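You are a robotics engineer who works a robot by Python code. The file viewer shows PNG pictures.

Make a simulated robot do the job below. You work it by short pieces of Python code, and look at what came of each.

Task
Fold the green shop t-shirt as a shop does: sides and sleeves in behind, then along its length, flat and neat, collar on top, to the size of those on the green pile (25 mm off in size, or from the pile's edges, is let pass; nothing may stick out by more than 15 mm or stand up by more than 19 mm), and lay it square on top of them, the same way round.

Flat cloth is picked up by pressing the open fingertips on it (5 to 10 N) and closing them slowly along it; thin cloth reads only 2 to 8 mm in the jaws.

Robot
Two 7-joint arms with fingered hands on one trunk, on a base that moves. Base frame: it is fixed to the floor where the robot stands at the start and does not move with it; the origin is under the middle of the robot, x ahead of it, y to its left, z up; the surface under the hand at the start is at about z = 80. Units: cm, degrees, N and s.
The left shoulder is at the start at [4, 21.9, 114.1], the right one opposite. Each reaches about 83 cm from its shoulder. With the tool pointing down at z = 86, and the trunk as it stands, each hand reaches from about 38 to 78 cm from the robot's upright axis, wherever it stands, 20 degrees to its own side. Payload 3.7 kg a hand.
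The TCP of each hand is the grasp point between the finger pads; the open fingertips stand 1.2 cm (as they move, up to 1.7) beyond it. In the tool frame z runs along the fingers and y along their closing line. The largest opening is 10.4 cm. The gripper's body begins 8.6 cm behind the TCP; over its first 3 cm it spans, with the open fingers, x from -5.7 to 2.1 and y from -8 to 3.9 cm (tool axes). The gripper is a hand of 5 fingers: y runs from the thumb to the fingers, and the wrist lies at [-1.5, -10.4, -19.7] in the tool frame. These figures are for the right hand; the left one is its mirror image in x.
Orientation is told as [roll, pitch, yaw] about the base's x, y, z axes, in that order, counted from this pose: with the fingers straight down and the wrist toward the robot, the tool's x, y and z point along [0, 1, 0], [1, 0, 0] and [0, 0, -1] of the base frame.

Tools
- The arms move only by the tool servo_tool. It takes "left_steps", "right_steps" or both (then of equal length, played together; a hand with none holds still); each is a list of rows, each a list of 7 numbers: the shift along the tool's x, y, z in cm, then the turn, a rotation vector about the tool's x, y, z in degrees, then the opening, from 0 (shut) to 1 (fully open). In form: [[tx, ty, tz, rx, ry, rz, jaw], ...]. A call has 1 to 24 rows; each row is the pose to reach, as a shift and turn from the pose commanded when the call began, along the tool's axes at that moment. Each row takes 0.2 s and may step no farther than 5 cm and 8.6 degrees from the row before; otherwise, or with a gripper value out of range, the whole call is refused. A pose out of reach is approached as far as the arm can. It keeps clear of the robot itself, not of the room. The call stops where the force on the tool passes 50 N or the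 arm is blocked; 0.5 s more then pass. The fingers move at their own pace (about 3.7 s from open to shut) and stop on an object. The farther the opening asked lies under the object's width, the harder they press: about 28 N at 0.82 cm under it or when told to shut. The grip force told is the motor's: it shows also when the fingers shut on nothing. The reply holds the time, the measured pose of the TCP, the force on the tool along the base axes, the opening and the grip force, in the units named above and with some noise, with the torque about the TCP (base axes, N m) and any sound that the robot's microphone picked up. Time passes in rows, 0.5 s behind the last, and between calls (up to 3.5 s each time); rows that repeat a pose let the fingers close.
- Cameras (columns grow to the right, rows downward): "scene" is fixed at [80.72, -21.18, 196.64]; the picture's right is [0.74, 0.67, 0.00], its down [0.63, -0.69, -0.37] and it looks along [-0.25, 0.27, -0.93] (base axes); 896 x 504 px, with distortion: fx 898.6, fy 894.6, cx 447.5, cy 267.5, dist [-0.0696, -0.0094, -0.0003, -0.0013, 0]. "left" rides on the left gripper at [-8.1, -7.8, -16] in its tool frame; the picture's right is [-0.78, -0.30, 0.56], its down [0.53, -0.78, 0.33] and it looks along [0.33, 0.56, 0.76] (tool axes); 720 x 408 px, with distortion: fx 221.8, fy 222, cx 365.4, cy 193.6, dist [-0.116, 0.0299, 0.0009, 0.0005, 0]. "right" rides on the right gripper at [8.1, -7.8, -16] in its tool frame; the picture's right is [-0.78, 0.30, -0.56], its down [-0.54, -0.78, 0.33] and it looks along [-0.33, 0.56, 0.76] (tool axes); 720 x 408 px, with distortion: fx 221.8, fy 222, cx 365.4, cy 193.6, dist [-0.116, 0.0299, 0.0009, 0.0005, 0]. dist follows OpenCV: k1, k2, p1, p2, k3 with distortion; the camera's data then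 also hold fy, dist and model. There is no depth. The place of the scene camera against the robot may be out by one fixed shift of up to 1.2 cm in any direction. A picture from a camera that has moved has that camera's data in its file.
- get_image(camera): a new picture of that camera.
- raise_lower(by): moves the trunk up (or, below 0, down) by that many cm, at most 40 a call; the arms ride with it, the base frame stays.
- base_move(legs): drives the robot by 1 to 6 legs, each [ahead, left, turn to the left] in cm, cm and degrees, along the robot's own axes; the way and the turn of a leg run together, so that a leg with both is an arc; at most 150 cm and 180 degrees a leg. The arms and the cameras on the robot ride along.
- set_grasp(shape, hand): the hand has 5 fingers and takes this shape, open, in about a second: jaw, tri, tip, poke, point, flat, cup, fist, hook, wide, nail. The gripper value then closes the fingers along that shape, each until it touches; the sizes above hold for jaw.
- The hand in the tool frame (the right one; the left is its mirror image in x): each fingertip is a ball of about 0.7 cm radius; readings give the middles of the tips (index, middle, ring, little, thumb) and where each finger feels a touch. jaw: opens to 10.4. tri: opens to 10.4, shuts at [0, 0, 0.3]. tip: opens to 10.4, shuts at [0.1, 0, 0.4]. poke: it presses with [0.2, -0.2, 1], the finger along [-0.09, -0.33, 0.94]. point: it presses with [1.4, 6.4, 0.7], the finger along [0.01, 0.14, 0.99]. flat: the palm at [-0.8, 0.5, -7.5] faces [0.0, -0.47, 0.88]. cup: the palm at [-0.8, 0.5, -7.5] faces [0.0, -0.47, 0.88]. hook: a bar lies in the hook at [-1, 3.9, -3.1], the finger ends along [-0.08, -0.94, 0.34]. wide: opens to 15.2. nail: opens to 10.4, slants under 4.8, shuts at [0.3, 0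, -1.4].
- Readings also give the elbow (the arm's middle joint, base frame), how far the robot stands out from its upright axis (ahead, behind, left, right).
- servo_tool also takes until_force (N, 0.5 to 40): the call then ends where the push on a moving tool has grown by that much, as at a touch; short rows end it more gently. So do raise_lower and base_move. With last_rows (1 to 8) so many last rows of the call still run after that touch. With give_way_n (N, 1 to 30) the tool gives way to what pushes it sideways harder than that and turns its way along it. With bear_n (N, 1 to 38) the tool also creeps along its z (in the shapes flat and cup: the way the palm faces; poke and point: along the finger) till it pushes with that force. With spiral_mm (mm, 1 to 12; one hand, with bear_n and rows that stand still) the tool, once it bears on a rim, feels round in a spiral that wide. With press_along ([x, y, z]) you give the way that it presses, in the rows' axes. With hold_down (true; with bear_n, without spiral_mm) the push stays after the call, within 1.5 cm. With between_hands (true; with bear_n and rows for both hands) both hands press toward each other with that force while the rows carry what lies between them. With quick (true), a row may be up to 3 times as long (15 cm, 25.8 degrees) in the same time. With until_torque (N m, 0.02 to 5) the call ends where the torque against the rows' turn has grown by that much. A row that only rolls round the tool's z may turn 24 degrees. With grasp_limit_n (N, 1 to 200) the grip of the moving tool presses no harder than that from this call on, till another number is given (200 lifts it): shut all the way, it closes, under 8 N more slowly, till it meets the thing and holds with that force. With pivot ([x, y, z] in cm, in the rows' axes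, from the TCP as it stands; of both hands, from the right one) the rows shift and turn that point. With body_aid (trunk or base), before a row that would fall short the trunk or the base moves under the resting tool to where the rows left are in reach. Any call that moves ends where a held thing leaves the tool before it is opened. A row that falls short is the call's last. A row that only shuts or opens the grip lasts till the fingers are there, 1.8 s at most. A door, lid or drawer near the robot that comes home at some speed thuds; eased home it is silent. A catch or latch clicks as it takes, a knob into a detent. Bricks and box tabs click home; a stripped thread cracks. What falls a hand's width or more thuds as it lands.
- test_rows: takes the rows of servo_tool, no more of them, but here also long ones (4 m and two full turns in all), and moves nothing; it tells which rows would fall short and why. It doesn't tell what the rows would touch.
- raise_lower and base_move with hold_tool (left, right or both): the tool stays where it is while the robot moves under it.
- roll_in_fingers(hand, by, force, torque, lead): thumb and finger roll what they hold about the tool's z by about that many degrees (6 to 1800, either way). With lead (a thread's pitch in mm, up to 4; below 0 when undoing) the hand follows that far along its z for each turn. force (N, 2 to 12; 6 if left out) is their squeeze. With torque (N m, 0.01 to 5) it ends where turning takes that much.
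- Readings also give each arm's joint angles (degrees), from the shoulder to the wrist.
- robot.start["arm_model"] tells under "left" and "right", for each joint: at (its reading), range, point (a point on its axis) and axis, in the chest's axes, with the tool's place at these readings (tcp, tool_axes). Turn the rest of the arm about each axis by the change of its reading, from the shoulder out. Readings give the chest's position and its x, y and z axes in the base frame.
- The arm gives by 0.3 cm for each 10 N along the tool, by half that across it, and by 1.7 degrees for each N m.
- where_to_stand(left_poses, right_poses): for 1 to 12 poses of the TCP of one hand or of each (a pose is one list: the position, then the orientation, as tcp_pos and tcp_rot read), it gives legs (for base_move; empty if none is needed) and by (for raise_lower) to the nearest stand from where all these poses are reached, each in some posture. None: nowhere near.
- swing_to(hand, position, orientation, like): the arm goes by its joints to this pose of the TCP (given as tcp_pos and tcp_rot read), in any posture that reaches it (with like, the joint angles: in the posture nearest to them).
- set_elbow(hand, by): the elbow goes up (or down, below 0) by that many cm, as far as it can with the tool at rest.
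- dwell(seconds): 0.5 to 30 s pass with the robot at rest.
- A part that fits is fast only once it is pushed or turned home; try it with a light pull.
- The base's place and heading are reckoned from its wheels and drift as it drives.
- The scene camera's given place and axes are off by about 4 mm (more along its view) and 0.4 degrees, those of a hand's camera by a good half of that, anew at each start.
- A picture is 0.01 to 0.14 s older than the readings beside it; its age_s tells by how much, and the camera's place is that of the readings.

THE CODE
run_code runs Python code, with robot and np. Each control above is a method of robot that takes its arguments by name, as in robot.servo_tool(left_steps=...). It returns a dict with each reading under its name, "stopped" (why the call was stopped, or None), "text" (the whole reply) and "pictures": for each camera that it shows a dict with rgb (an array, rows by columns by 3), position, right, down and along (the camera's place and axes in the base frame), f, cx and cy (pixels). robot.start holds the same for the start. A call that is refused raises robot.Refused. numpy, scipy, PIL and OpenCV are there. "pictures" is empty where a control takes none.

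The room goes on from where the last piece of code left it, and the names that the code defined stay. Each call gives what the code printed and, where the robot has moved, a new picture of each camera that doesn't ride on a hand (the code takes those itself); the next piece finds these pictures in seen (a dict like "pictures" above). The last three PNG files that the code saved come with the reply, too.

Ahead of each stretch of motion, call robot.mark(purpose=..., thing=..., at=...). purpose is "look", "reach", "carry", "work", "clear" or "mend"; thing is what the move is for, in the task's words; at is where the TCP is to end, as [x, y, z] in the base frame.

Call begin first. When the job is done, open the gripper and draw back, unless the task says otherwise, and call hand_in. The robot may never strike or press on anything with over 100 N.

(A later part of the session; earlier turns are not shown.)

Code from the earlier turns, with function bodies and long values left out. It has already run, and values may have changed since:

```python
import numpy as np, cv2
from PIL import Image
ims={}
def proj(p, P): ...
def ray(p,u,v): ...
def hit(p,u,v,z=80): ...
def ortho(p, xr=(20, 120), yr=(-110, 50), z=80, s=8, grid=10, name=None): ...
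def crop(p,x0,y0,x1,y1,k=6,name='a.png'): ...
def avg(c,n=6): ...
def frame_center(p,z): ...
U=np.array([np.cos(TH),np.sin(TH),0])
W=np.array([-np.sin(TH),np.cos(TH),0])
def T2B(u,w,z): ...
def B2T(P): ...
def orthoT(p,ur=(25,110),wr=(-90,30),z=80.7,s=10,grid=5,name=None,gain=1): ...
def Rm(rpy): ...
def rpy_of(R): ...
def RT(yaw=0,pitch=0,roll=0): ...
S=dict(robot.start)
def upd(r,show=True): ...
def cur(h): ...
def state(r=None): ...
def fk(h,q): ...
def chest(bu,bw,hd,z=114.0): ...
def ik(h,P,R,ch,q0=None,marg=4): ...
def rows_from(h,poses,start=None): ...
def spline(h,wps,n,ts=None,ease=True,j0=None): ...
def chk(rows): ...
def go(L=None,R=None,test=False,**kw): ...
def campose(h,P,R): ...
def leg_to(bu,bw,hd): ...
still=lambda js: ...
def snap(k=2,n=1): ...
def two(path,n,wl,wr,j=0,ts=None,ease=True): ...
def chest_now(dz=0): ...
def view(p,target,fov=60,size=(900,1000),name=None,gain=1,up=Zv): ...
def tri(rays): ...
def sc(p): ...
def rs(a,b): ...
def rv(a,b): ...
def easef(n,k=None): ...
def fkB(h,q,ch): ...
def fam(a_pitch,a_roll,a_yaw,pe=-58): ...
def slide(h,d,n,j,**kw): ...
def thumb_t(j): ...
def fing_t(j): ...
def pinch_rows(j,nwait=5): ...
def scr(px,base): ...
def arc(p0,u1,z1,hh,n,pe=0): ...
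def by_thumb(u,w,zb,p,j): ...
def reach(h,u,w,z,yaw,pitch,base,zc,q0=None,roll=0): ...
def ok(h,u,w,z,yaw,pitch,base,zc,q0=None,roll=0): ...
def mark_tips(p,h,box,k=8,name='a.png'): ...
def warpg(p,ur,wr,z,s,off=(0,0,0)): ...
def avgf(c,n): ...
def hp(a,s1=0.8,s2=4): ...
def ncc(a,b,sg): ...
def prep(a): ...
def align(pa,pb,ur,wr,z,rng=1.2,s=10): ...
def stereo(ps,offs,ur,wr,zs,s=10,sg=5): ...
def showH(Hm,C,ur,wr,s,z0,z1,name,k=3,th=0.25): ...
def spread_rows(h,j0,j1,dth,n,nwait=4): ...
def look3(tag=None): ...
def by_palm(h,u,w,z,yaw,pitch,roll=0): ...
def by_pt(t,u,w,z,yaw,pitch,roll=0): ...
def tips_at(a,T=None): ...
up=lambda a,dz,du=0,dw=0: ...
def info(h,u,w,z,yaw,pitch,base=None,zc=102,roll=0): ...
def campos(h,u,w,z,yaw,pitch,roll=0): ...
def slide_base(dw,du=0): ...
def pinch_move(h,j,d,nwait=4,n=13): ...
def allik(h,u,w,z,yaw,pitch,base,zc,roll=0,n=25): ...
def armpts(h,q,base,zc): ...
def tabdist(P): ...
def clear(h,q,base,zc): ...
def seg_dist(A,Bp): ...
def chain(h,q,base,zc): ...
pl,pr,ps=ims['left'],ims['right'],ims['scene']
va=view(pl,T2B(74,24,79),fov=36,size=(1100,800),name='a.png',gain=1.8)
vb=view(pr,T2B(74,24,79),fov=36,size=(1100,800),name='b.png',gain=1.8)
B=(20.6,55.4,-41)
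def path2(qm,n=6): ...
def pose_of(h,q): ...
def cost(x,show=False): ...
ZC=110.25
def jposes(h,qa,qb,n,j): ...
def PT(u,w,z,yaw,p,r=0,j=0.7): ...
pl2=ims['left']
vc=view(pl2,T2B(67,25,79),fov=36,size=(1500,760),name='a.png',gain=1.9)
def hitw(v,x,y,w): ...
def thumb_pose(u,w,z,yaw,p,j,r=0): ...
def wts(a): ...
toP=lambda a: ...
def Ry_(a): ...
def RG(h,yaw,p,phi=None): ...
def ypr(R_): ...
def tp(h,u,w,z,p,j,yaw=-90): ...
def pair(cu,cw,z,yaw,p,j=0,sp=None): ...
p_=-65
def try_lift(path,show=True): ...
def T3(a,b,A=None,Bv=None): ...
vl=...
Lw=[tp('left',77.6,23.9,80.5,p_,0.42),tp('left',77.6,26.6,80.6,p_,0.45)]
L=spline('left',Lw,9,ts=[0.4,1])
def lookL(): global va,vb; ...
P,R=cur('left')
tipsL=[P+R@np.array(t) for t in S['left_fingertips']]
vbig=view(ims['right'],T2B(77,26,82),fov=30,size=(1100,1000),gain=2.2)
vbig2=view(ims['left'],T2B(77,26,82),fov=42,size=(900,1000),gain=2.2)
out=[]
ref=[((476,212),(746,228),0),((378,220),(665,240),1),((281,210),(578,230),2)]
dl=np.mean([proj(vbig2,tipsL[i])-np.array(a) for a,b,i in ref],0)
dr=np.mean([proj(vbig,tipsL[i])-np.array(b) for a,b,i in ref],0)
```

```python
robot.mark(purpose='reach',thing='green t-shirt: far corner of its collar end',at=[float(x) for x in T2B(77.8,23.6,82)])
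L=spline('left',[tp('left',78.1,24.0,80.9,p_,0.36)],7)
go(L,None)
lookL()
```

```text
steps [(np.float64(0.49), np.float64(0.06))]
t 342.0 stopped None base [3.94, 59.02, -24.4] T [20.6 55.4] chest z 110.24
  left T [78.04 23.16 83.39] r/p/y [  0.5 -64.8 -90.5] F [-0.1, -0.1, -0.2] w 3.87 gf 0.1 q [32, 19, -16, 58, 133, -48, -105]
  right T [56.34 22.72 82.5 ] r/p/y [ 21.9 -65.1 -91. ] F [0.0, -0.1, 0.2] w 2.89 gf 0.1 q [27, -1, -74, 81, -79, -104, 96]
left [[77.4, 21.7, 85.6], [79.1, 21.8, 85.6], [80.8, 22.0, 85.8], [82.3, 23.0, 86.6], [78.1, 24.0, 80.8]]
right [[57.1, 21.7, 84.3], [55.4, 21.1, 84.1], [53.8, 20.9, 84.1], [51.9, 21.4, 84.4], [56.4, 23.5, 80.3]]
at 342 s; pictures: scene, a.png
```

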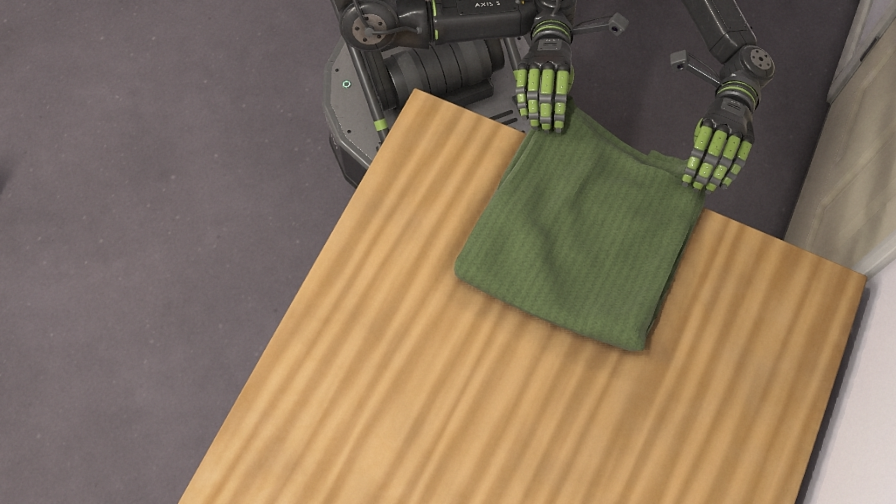

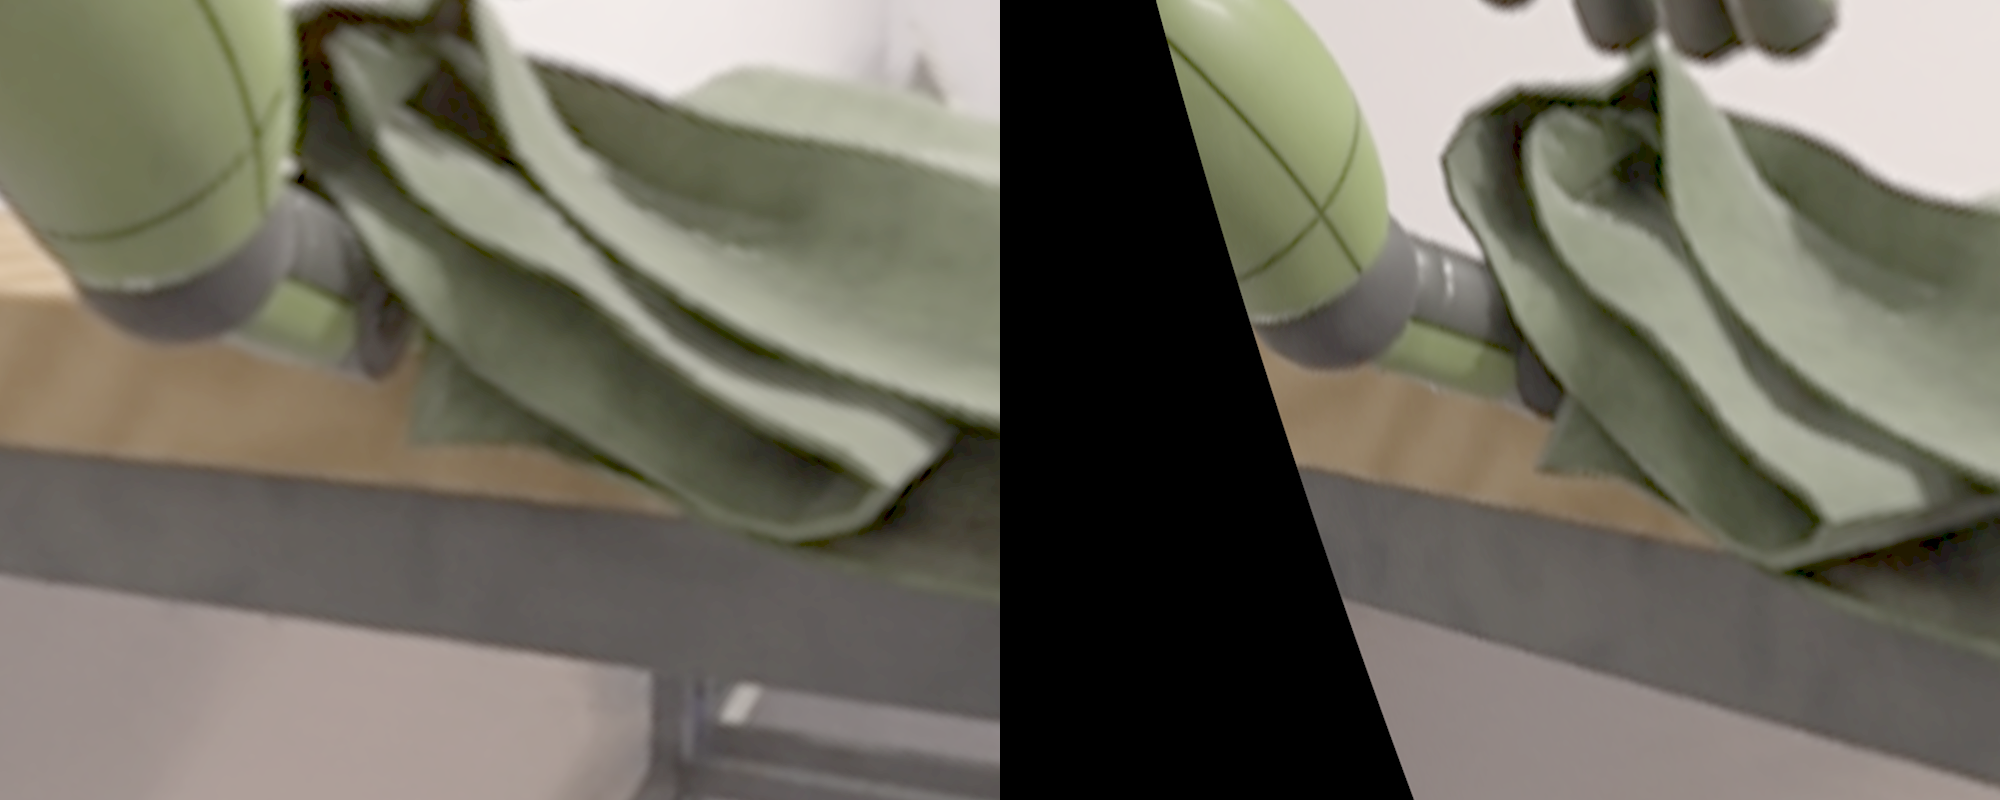

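```python
def bigs(tw=25):
    global vbig,vbig2,tipsL
    P,R=cur('left');tipsL=[P+R@np.array(t) for t in S['left_fingertips']]
    vbig=view(ims['right'],T2B(77,tw,82),fov=30,size=(1100,1000),gain=2.6);vbig2=view(ims['left'],T2B(77,tw,82),fov=42,size=(900,1000),gain=2.6)
    out=[]
    for v,dd in((vbig2,dl),(vbig,dr)):
        im=v['rgb'].copy()
        for t in tipsL:
            uv=proj(v,t)-dd;cv2.circle(im,(int(uv[0]),int(uv[1])),int(0.7*v['f']/np.linalg.norm(t-v['position'])),(255,0,0),1)
        out.append(im)
    Image.fromarray(np.hstack(out)).save('a.png')
bigs()
```

```text
at 342 s; pictures: a.png
```

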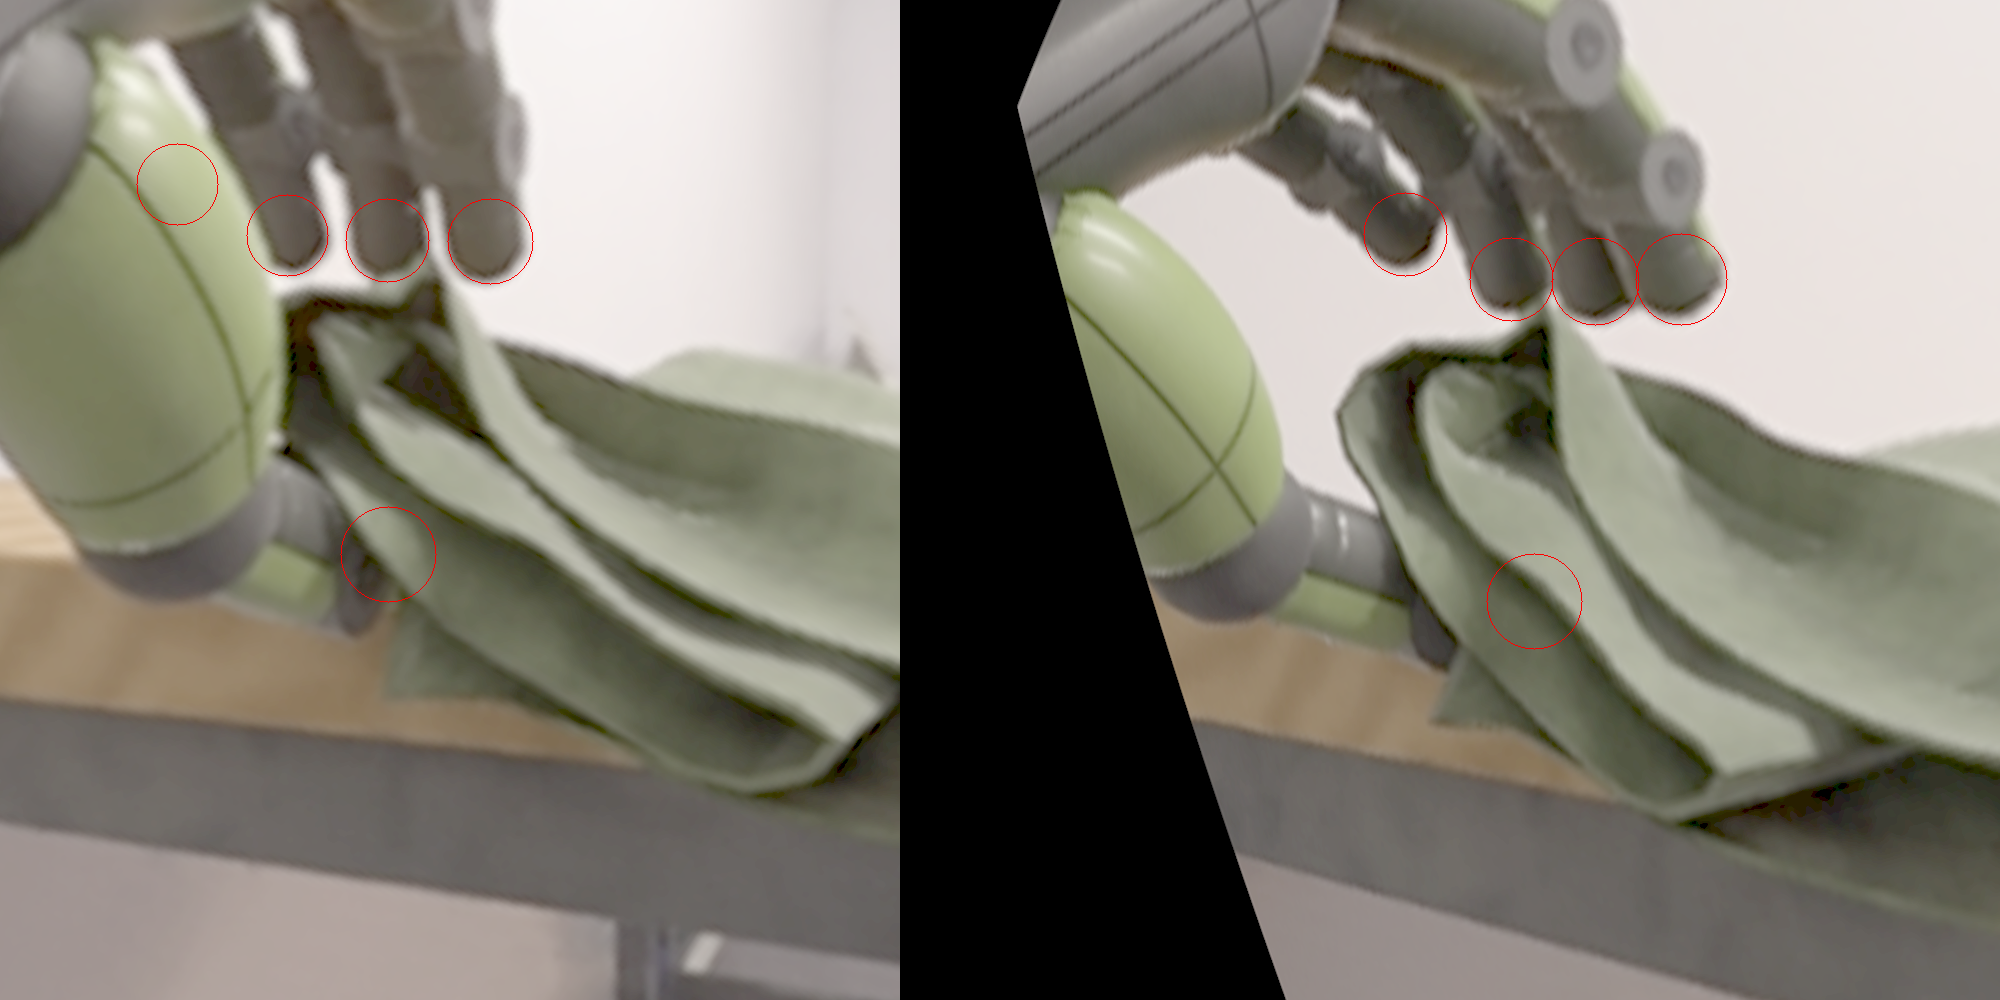

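```python
for nm,a,b in [('hem peak',(438,258),(648,312)),('collar tip',(386,695),(533,721)),('flap corner',(838,740),(820,775)),('flap low',(755,793),(770,822))]:
    print(nm,*T3(np.array(a)+dl,np.array(b)+dr,vbig2,vbig))
```

```text
hem peak [77.  24.8 84.9] 0.05
collar tip [76.7 27.  79.5] 0.0
flap corner [71.4 27.4 79.6] 0.03
flap low [72.3 27.2 78.9] 0.01
at 342 s; pictures: none, as the robot has not moved
```

```python
def line_ray(v,x,y):
    d=ray(v,x,y);return np.array([v['position']@W,v['position'][2]]),np.array([d@W,d[2]])
def meet(rs):
    A=[];b=[]
    for o,d in rs:
        n=np.array([-d[1],d[0]]);n/=np.linalg.norm(n);A.append(n);b.append(n@o)
    return np.linalg.lstsq(np.array(A),np.array(b),rcond=None)[0].round(1)
print('apron bottom',meet([line_ray(vc,40,508),line_ray(vbig2,200,847)]),meet([line_ray(vc,40,508),line_ray(vl,300,543)]))
print('top under',meet([line_ray(vc,40,420),line_ray(vbig2,200,715)]),'top',meet([line_ray(vc,40,309),line_ray(vbig2,30,557)]))
print('apron bottom if w=20,21', hitw(vbig2,200,847,20),hitw(vbig2,200,847,21))
# from above: the leg against the table's edge
vv=view(pl,T2B(90,21,76),fov=30,size=(900,700),name='a.png',gain=2)
vv2=view(pl2,T2B(98,21,76),fov=24,size=(900,700),name='b.png',gain=2)
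```

```text
apron bottom [17.  73.5] [13.4 72. ]
top under [22.  77.9] top [21.2 80.4]
apron bottom if w=20,21 [84.5 20.  74.7] [83.8 21.  75.1]
at 342 s; pictures: a.png, b.png
```

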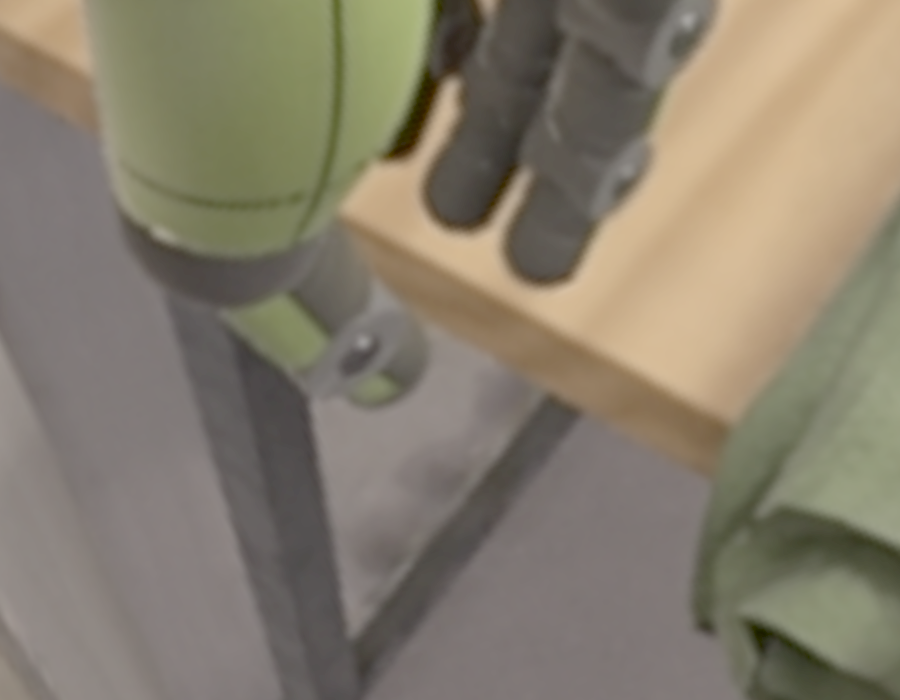

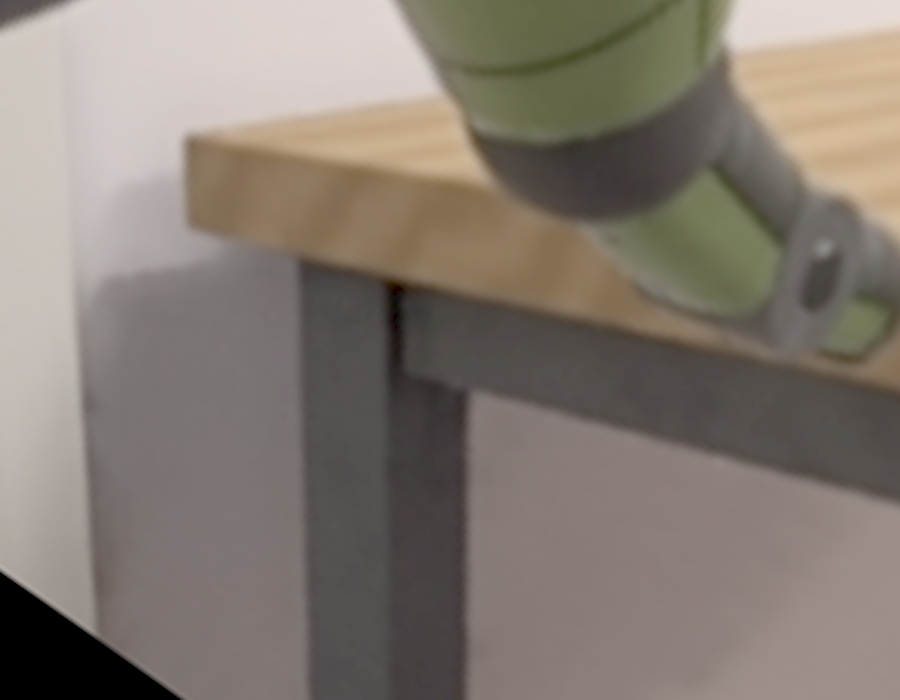

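```python
robot.mark(purpose='mend',thing='green t-shirt: scoop its far corner deeper, without a bunch',at=[float(x) for x in T2B(78.1,23.9,81.8)])
Lw=[tp('left',78.1,25.2,79.3,-66,0.5),tp('left',78.2,24.6,76,-67,0.8),tp('left',78.2,23.4,73.0,-68,1.0)]
Rw=[tp('right',56.4,25.0,80.5,p_,0.28)]
L=spline('left',Lw,14,ts=[0.3,0.68,1]);Rr=spline('right',Rw,14)
t=robot.test_rows(left_steps=rows_from('left',L+[toP(tp('left',78.2,20.9,73.0,-68,1.0))]),right_steps=rows_from('right',Rr+Rr[-1:]))['text'];print(t[:200])
print(info('left',*tp('left',78.2,20.9,73.0,-68,1.0)[:5],B,ZC))
if t.startswith('every row'):
    go(L,Rr)
    lookL()
    vl=view(ims['left'],T2B(67,25,79),fov=50,size=(1600,760),name='b.png',gain=2.1)
    vr=view(ims['right'],T2B(67,25,79),fov=50,size=(1600,760),name='c.png',gain=2.1)
```

```text
every row is in reach
left fingertips at the last pose, as now bent (base frame): [[69.4, 39.0, 80.8], [71.0, 39.5, 80.8], [72.5, 40.4, 80.9], [73.7, 41.7, 81.7], [69.4, 41.2, 75.9]]
right fingertips 
[44, 8, -12, 24, 137, -63, -125] e0.00 el[59, 57, 89] d60.5
steps [(np.float64(0.71), np.float64(0.36)), (np.float64(0.14), np.float64(0.04))]
t 345.2 stopped None base [3.94, 59.02, -24.4] T [20.6 55.4] chest z 110.25
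  left T [78.18 21.43 78.58] r/p/y [  0.1 -68.4 -90. ] F [0.2, -0.3, -0.3] w 10.19 gf 0.1 q [38, 11, -11, 35, 136, -61, -121]
  right T [56.32 24.28 82.56] r/p/y [ 20.6 -65.  -89.5] F [0.2, -0.4, 0.3] w 2.89 gf 0.1 q [29, -2, -79, 81, -75, -108, 95]
left [[77.6, 19.0, 84.0], [79.3, 19.0, 83.9], [81.0, 19.2, 84.1], [82.5, 21.0, 84.3], [78.2, 23.4, 73.0]]
right [[57.1, 23.2, 84.4], [55.4, 22.6, 84.1], [53.8, 22.5, 84.2], [52.0, 22.9, 84.5], [56.4, 25.1, 80.3]]
at 345 s; pictures: scene, a.png, b.png, c.png
```

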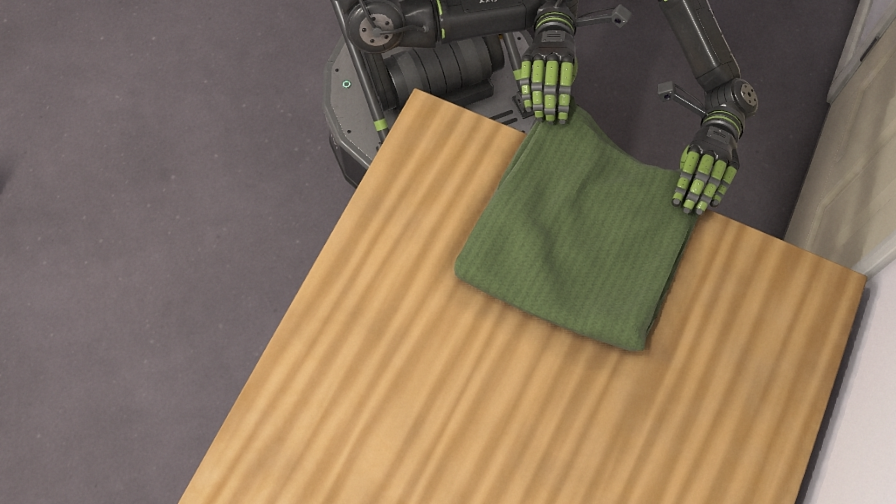

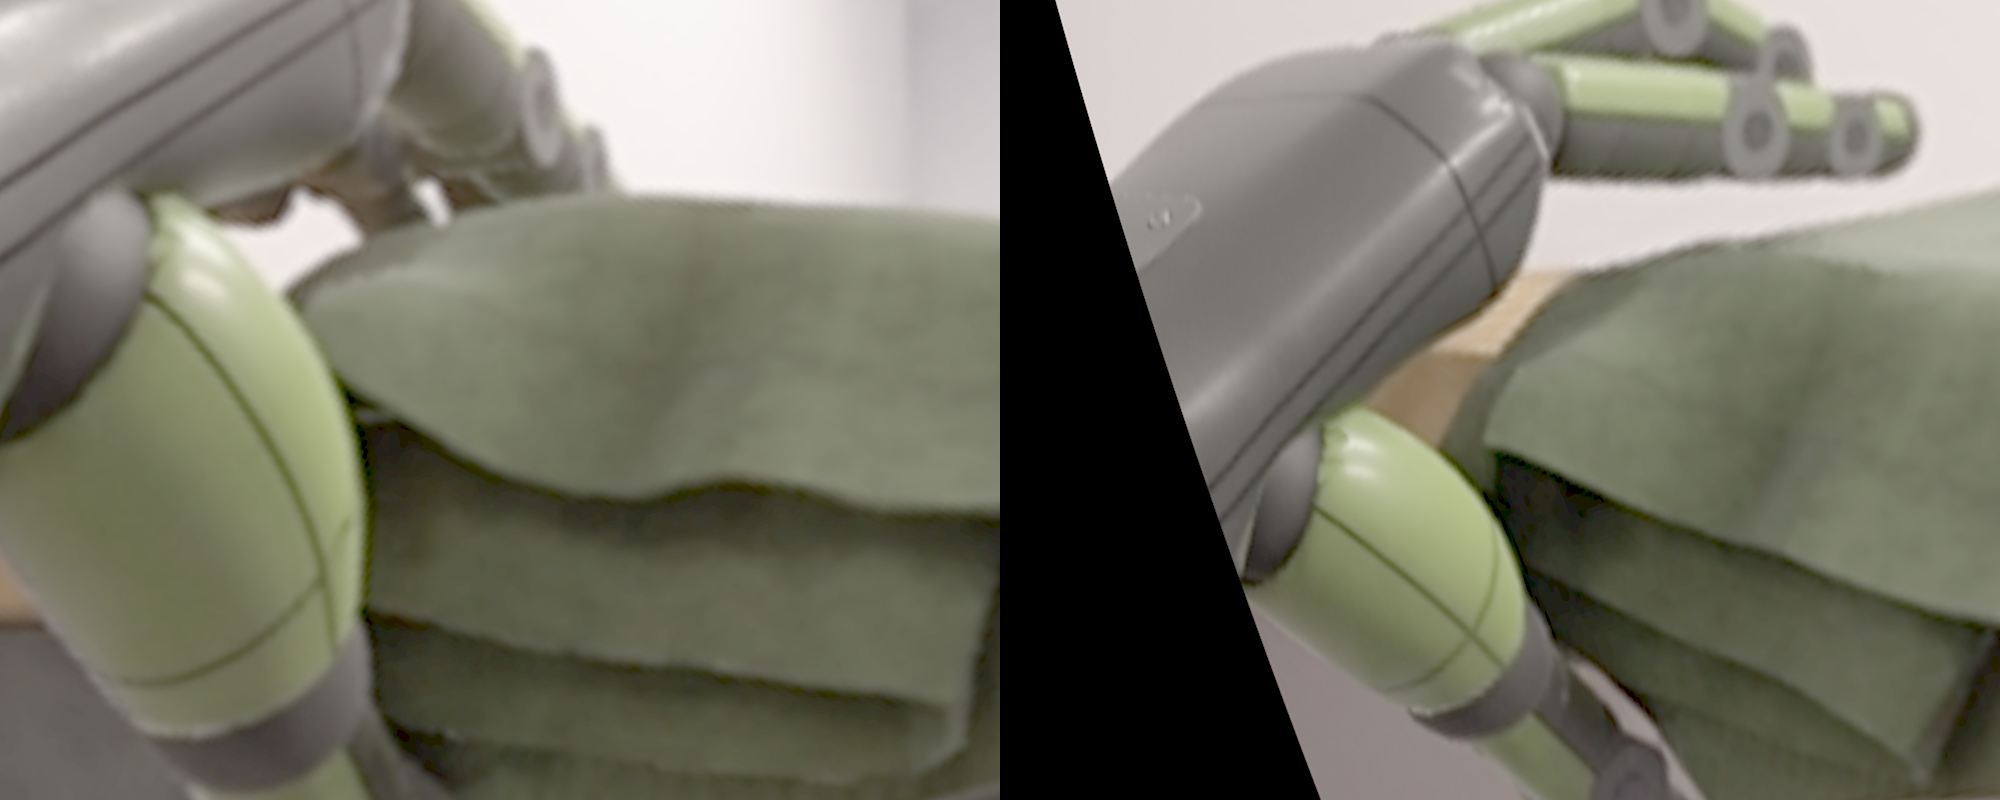

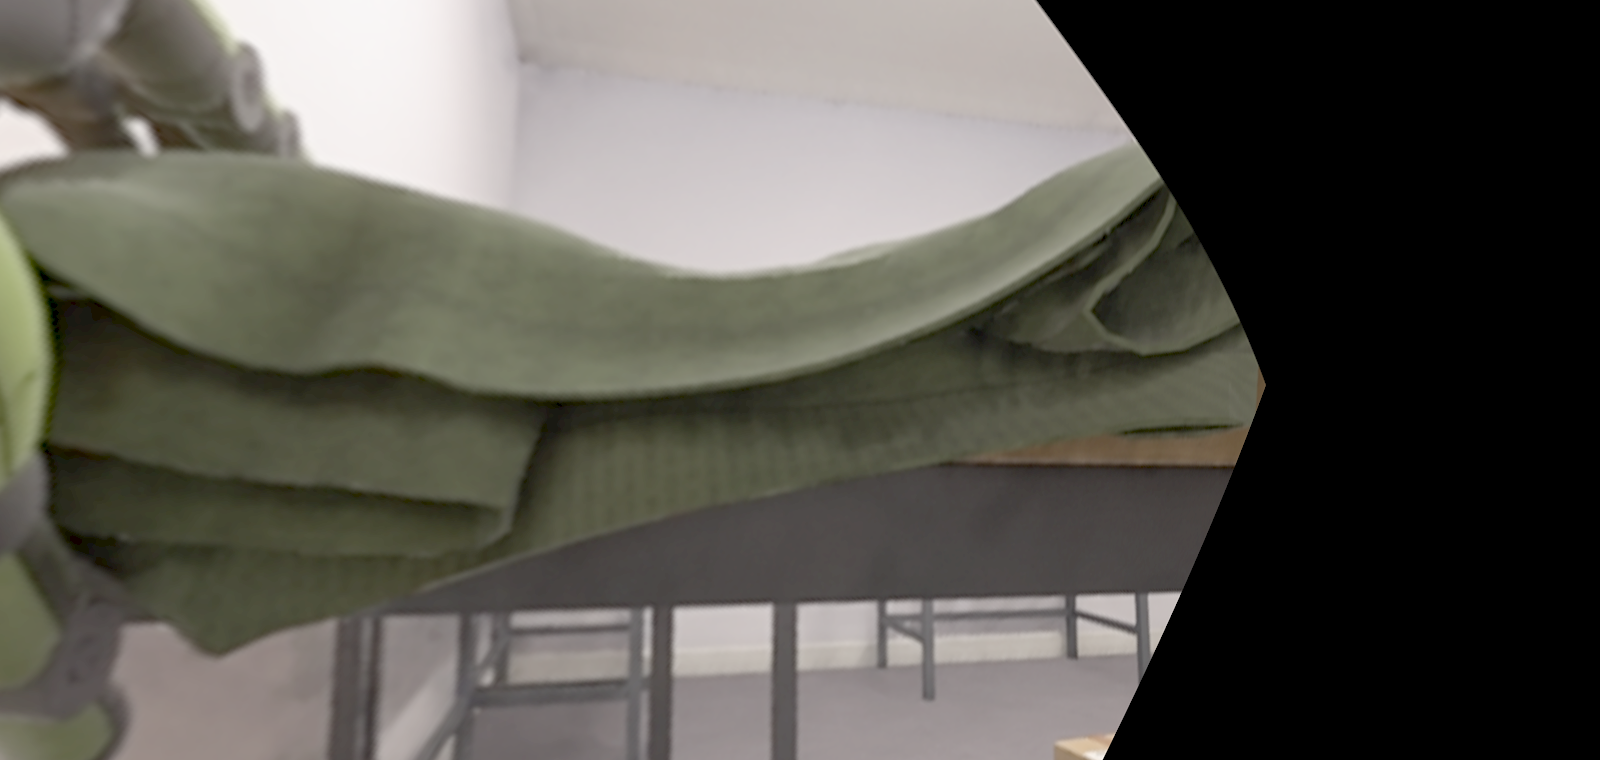

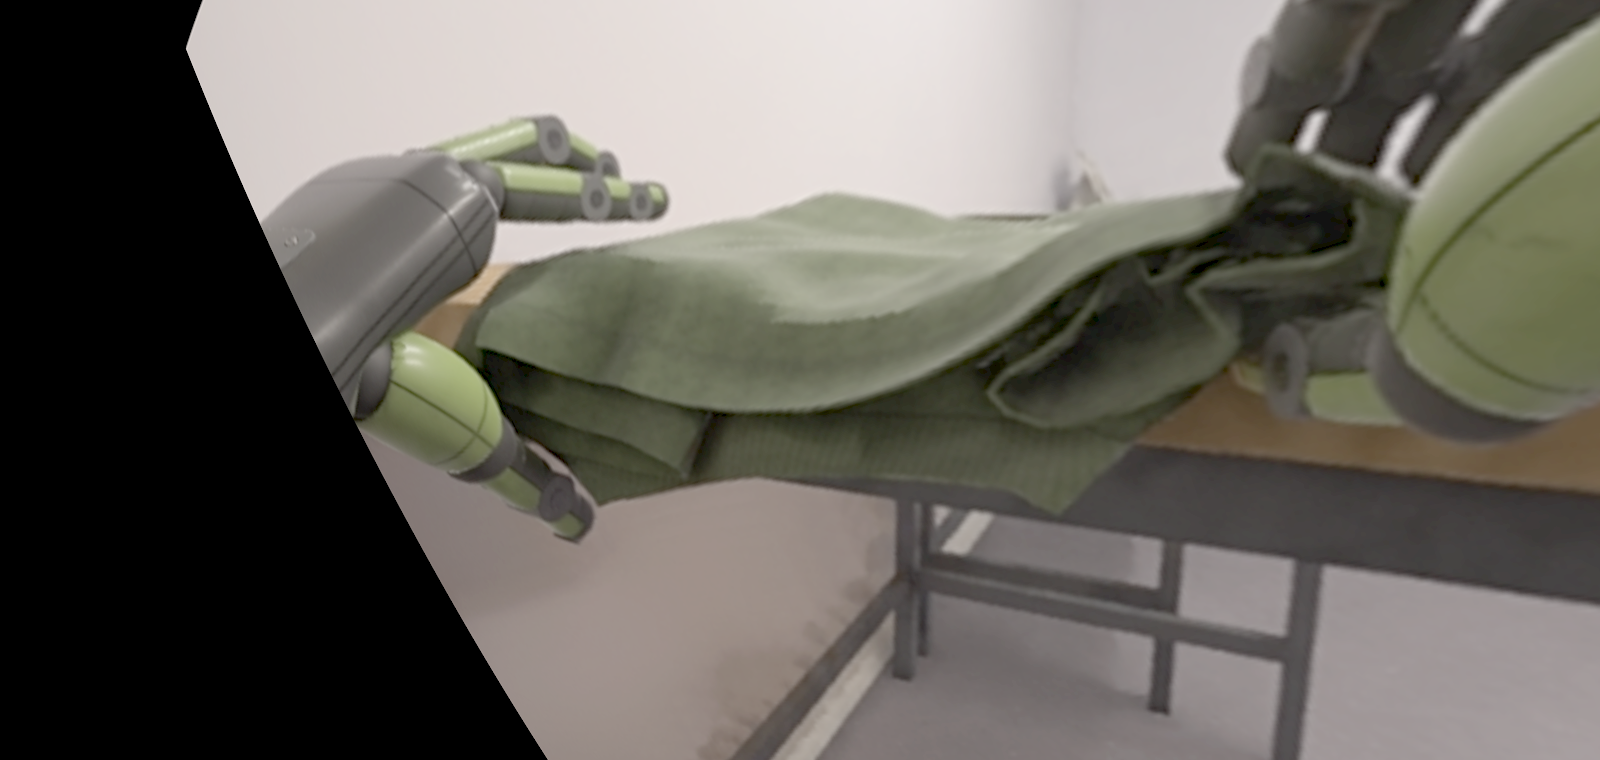

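```python
off=np.array([vbig['right']*dr[0]+vbig['down']*dr[1]])[0]/vbig['f']*30.5; offl=(vbig2['right']*dl[0]+vbig2['down']*dl[1])/vbig2['f']*21
def T4(a,b,A,Bv):
    P,e=tri([(A['position']+offl,ray(A,*a)),(Bv['position']+off,ray(Bv,*b))]);return B2T(P).round(1),round(e,2)
for nm,a,b in [('collar tip',(218,656),(600,505)),('junction',(125,583),(562,458)),('flap corner',(512,510),(690,473)),('thumb knob',(92,655),(556,498)),('thumb tip',(88,725),(575,521)),('near collar tip',(1235,428),(1058,515))]: print(nm,*T4(a,b,vl,vr))
for x,y in[(575,521),(580,490),(545,465),(520,437),(505,425),(495,395),(470,360),(530,440),(545,449)]:
    d=ray(vr,x,y);o=vr['position']+off;t=(78.2-o@U)/(d@U);print(x,y,B2T(o+t*d).round(1))
view(ims['right'],T2B(78,24,75.5),fov=16,size=(1000,800),gain=2.6,name='a.png')
```

```text
collar tip [75.8 24.7 74.3] 0.07
junction [77.3 24.5 75.5] 0.22
flap corner [71.4 26.  76.4] 0.01
thumb knob [77.2 25.1 74.4] 0.07
thumb tip [78.  23.5 73. ] 0.0
near collar tip [61.  28.7 77.7] 0.06
575 521 [78.2 23.2 72.9]
580 490 [78.2 22.9 73.9]
545 465 [78.2 24.5 75.3]
520 437 [78.2 25.5 76.6]
505 425 [78.2 26.1 77.1]
495 395 [78.2 26.4 78.1]
470 360 [78.2 27.3 79.3]
530 440 [78.2 25.1 76.3]
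545 449 [78.2 24.5 75.9]
at 345 s; pictures: a.png
```

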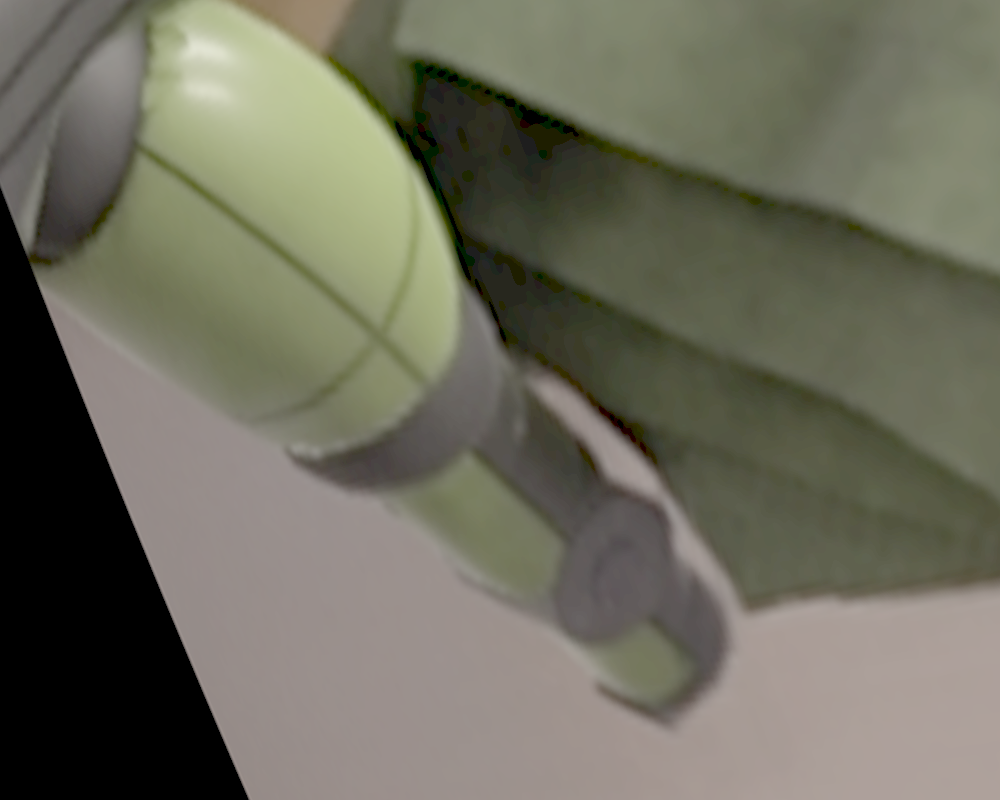

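```python
Lw=[tp('left',78.2,22.6,72.5,-73,1.0),tp('left',78.2,21.0,72.6,-76,1.0),tp('left',78.2,22.0,73.7,-75,0.93),tp('left',78.1,23.3,75.8,-73,0.74),tp('left',78.0,24.0,78.3,-70,0.5),tp('left',77.9,24.3,80.4,-67,0.3)]
for zc in(110.25,105,103):
    print(zc)
    for x in Lw[:2]+Lw[-1:]: print('   ',np.round(x[:3],1),info('left',*x[:5],B,zc))
    x=tp('right',56.4,25.0,80.5,p_,0.28);q,e,el,d=reach('right',*x[:5],B,zc,q0=S['right_joint angles'],roll=x[5]);print('    R',q.round(),round(e,2),el.round(),round(clear('right',q,B,zc),1))
for x in Lw:
    P_,R_,j=toP(x);print(B2T(P_+R_@fing_t(j)).round(1))
```

```text
110.25
    [78.2 21.1 78.2] [45, 8, -8, 16, 138, -72, -131] e0.00 el[59, 57, 90] d61.0
    [78.2 19.8 78.4] [49, 6, -6, 8, 139, -75, -135] e0.75 el[59, 55, 91] d61.1
    [77.9 23.7 82.6] [31, 17, -13, 56, 134, -52, -108] e0.00 el[57, 65, 85] d55.8
    R [  29.   -3.  -79.   80.  -76. -109.   95.] 0.0 [24. 28. 83.] 10.6
105
    [78.2 21.1 78.2] [36, 12, -10, 44, 137, -58, -117] e0.00 el[57, 61, 81] d58.0
    [78.2 19.8 78.4] [40, 9, -8, 36, 138, -63, -122] e0.00 el[58, 59, 82] d59.2
    [77.9 23.7 82.6] [31, 21, -16, 67, 132, -45, -99] e0.00 el[58, 66, 81] d53.2
    R [  32.   -2.  -78.   89.  -76. -110.   86.] 0.0 [25. 27. 79.] 9.3
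103
    [78.2 21.1 78.2] [35, 13, -11, 50, 136, -55, -113] e0.00 el[57, 61, 79] d57.0
    [78.2 19.8 78.4] [38, 10, -9, 43, 138, -59, -118] e0.00 el[57, 59, 80] d58.2
    [77.9 23.7 82.6] [32, 23, -17, 70, 132, -42, -96] e0.00 el[59, 67, 79] d52.3
    R [  34.   -2.  -77.   92.  -76. -110.   82.] 0.0 [25. 27. 77.] 8.8
[78.2 19.  83.7]
[78.2 18.  84. ]
[78.2 19.  84.3]
[78.1 20.5 84.4]
[78.  21.6 84.5]
[77.9 22.4 84.5]
at 345 s; pictures: none, as the robot has not moved
```

```python
r=robot.raise_lower(by=-6,hold_tool='both');upd(r);ZC=S['chest position'][2]
print(B2T(S['left_elbow']),B2T(S['right_elbow']),clear('right',np.array(S['right_joint angles']),B,ZC))
L=spline('left',Lw,23,ts=[0.13,0.25,0.4,0.6,0.81,1])
t=robot.test_rows(left_steps=rows_from('left',L))['text'];print(t[:200])
if t.startswith('every row') and not r['stopped']:
    go(L,None)
    lookL();bigs(25)
    vr=view(ims['right'],T2B(67,25,80),fov=50,size=(1600,760),name='c.png',gain=2.1)
```

```text
t 346.9 stopped None base [3.94, 59.02, -24.4] T [20.6 55.4] chest z 104.36
  left T [78.21 21.45 78.56] r/p/y [ -0.5 -68.2 -89.6] F [0.2, 0.1, -0.4] w 10.19 gf 0.1 q [35, 16, -16, 54, 136, -50, -109]
  right T [56.35 24.33 82.56] r/p/y [ 20.7 -65.  -89.6] F [0.0, -0.3, 0.3] w 2.89 gf 0.1 q [33, -2, -78, 91, -75, -110, 85]
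[58.05950193 63.14478788 80.38      ] [24.5692128  27.11076875 78.11      ] 8.859067813539939
every row is in reach
left fingertips at the last pose, as now bent (base frame): [[68.1, 42.2, 87.9], [69.7, 42.6, 87.8], [71.3, 43.5, 88.0], [72.2, 45.6, 88.2], [67.3, 46.9, 77.1]]
steps [(np.float64(0.69), np.float64(1.67))]
t 351.8 stopped None base [3.94, 59.02, -24.4] T [20.6 55.4] chest z 104.36
  left T [77.91 23.68 82.65] r/p/y [ -0.6 -67.  -89.2] F [0.1, -0.2, -0.4] w 3.04 gf 0.0 q [31, 22, -16, 68, 132, -43, -98]
  right T [56.35 24.32 82.57] r/p/y [ 20.7 -65.  -89.5] F [-0.3, -0.4, 0.3] w 2.89 gf 0.1 q [33, -2, -78, 91, -75, -110, 85]
left [[77.4, 22.5, 84.5], [79.1, 22.4, 84.6], [80.7, 22.7, 84.7], [82.2, 23.8, 85.4], [77.9, 24.3, 80.4]]
right [[57.1, 23.3, 84.4], [55.5, 22.7, 84.2], [53.8, 22.5, 84.2], [52.0, 23.0, 84.5], [56.4, 25.1, 80.3]]
at 352 s; pictures: scene, a.png, c.png
```

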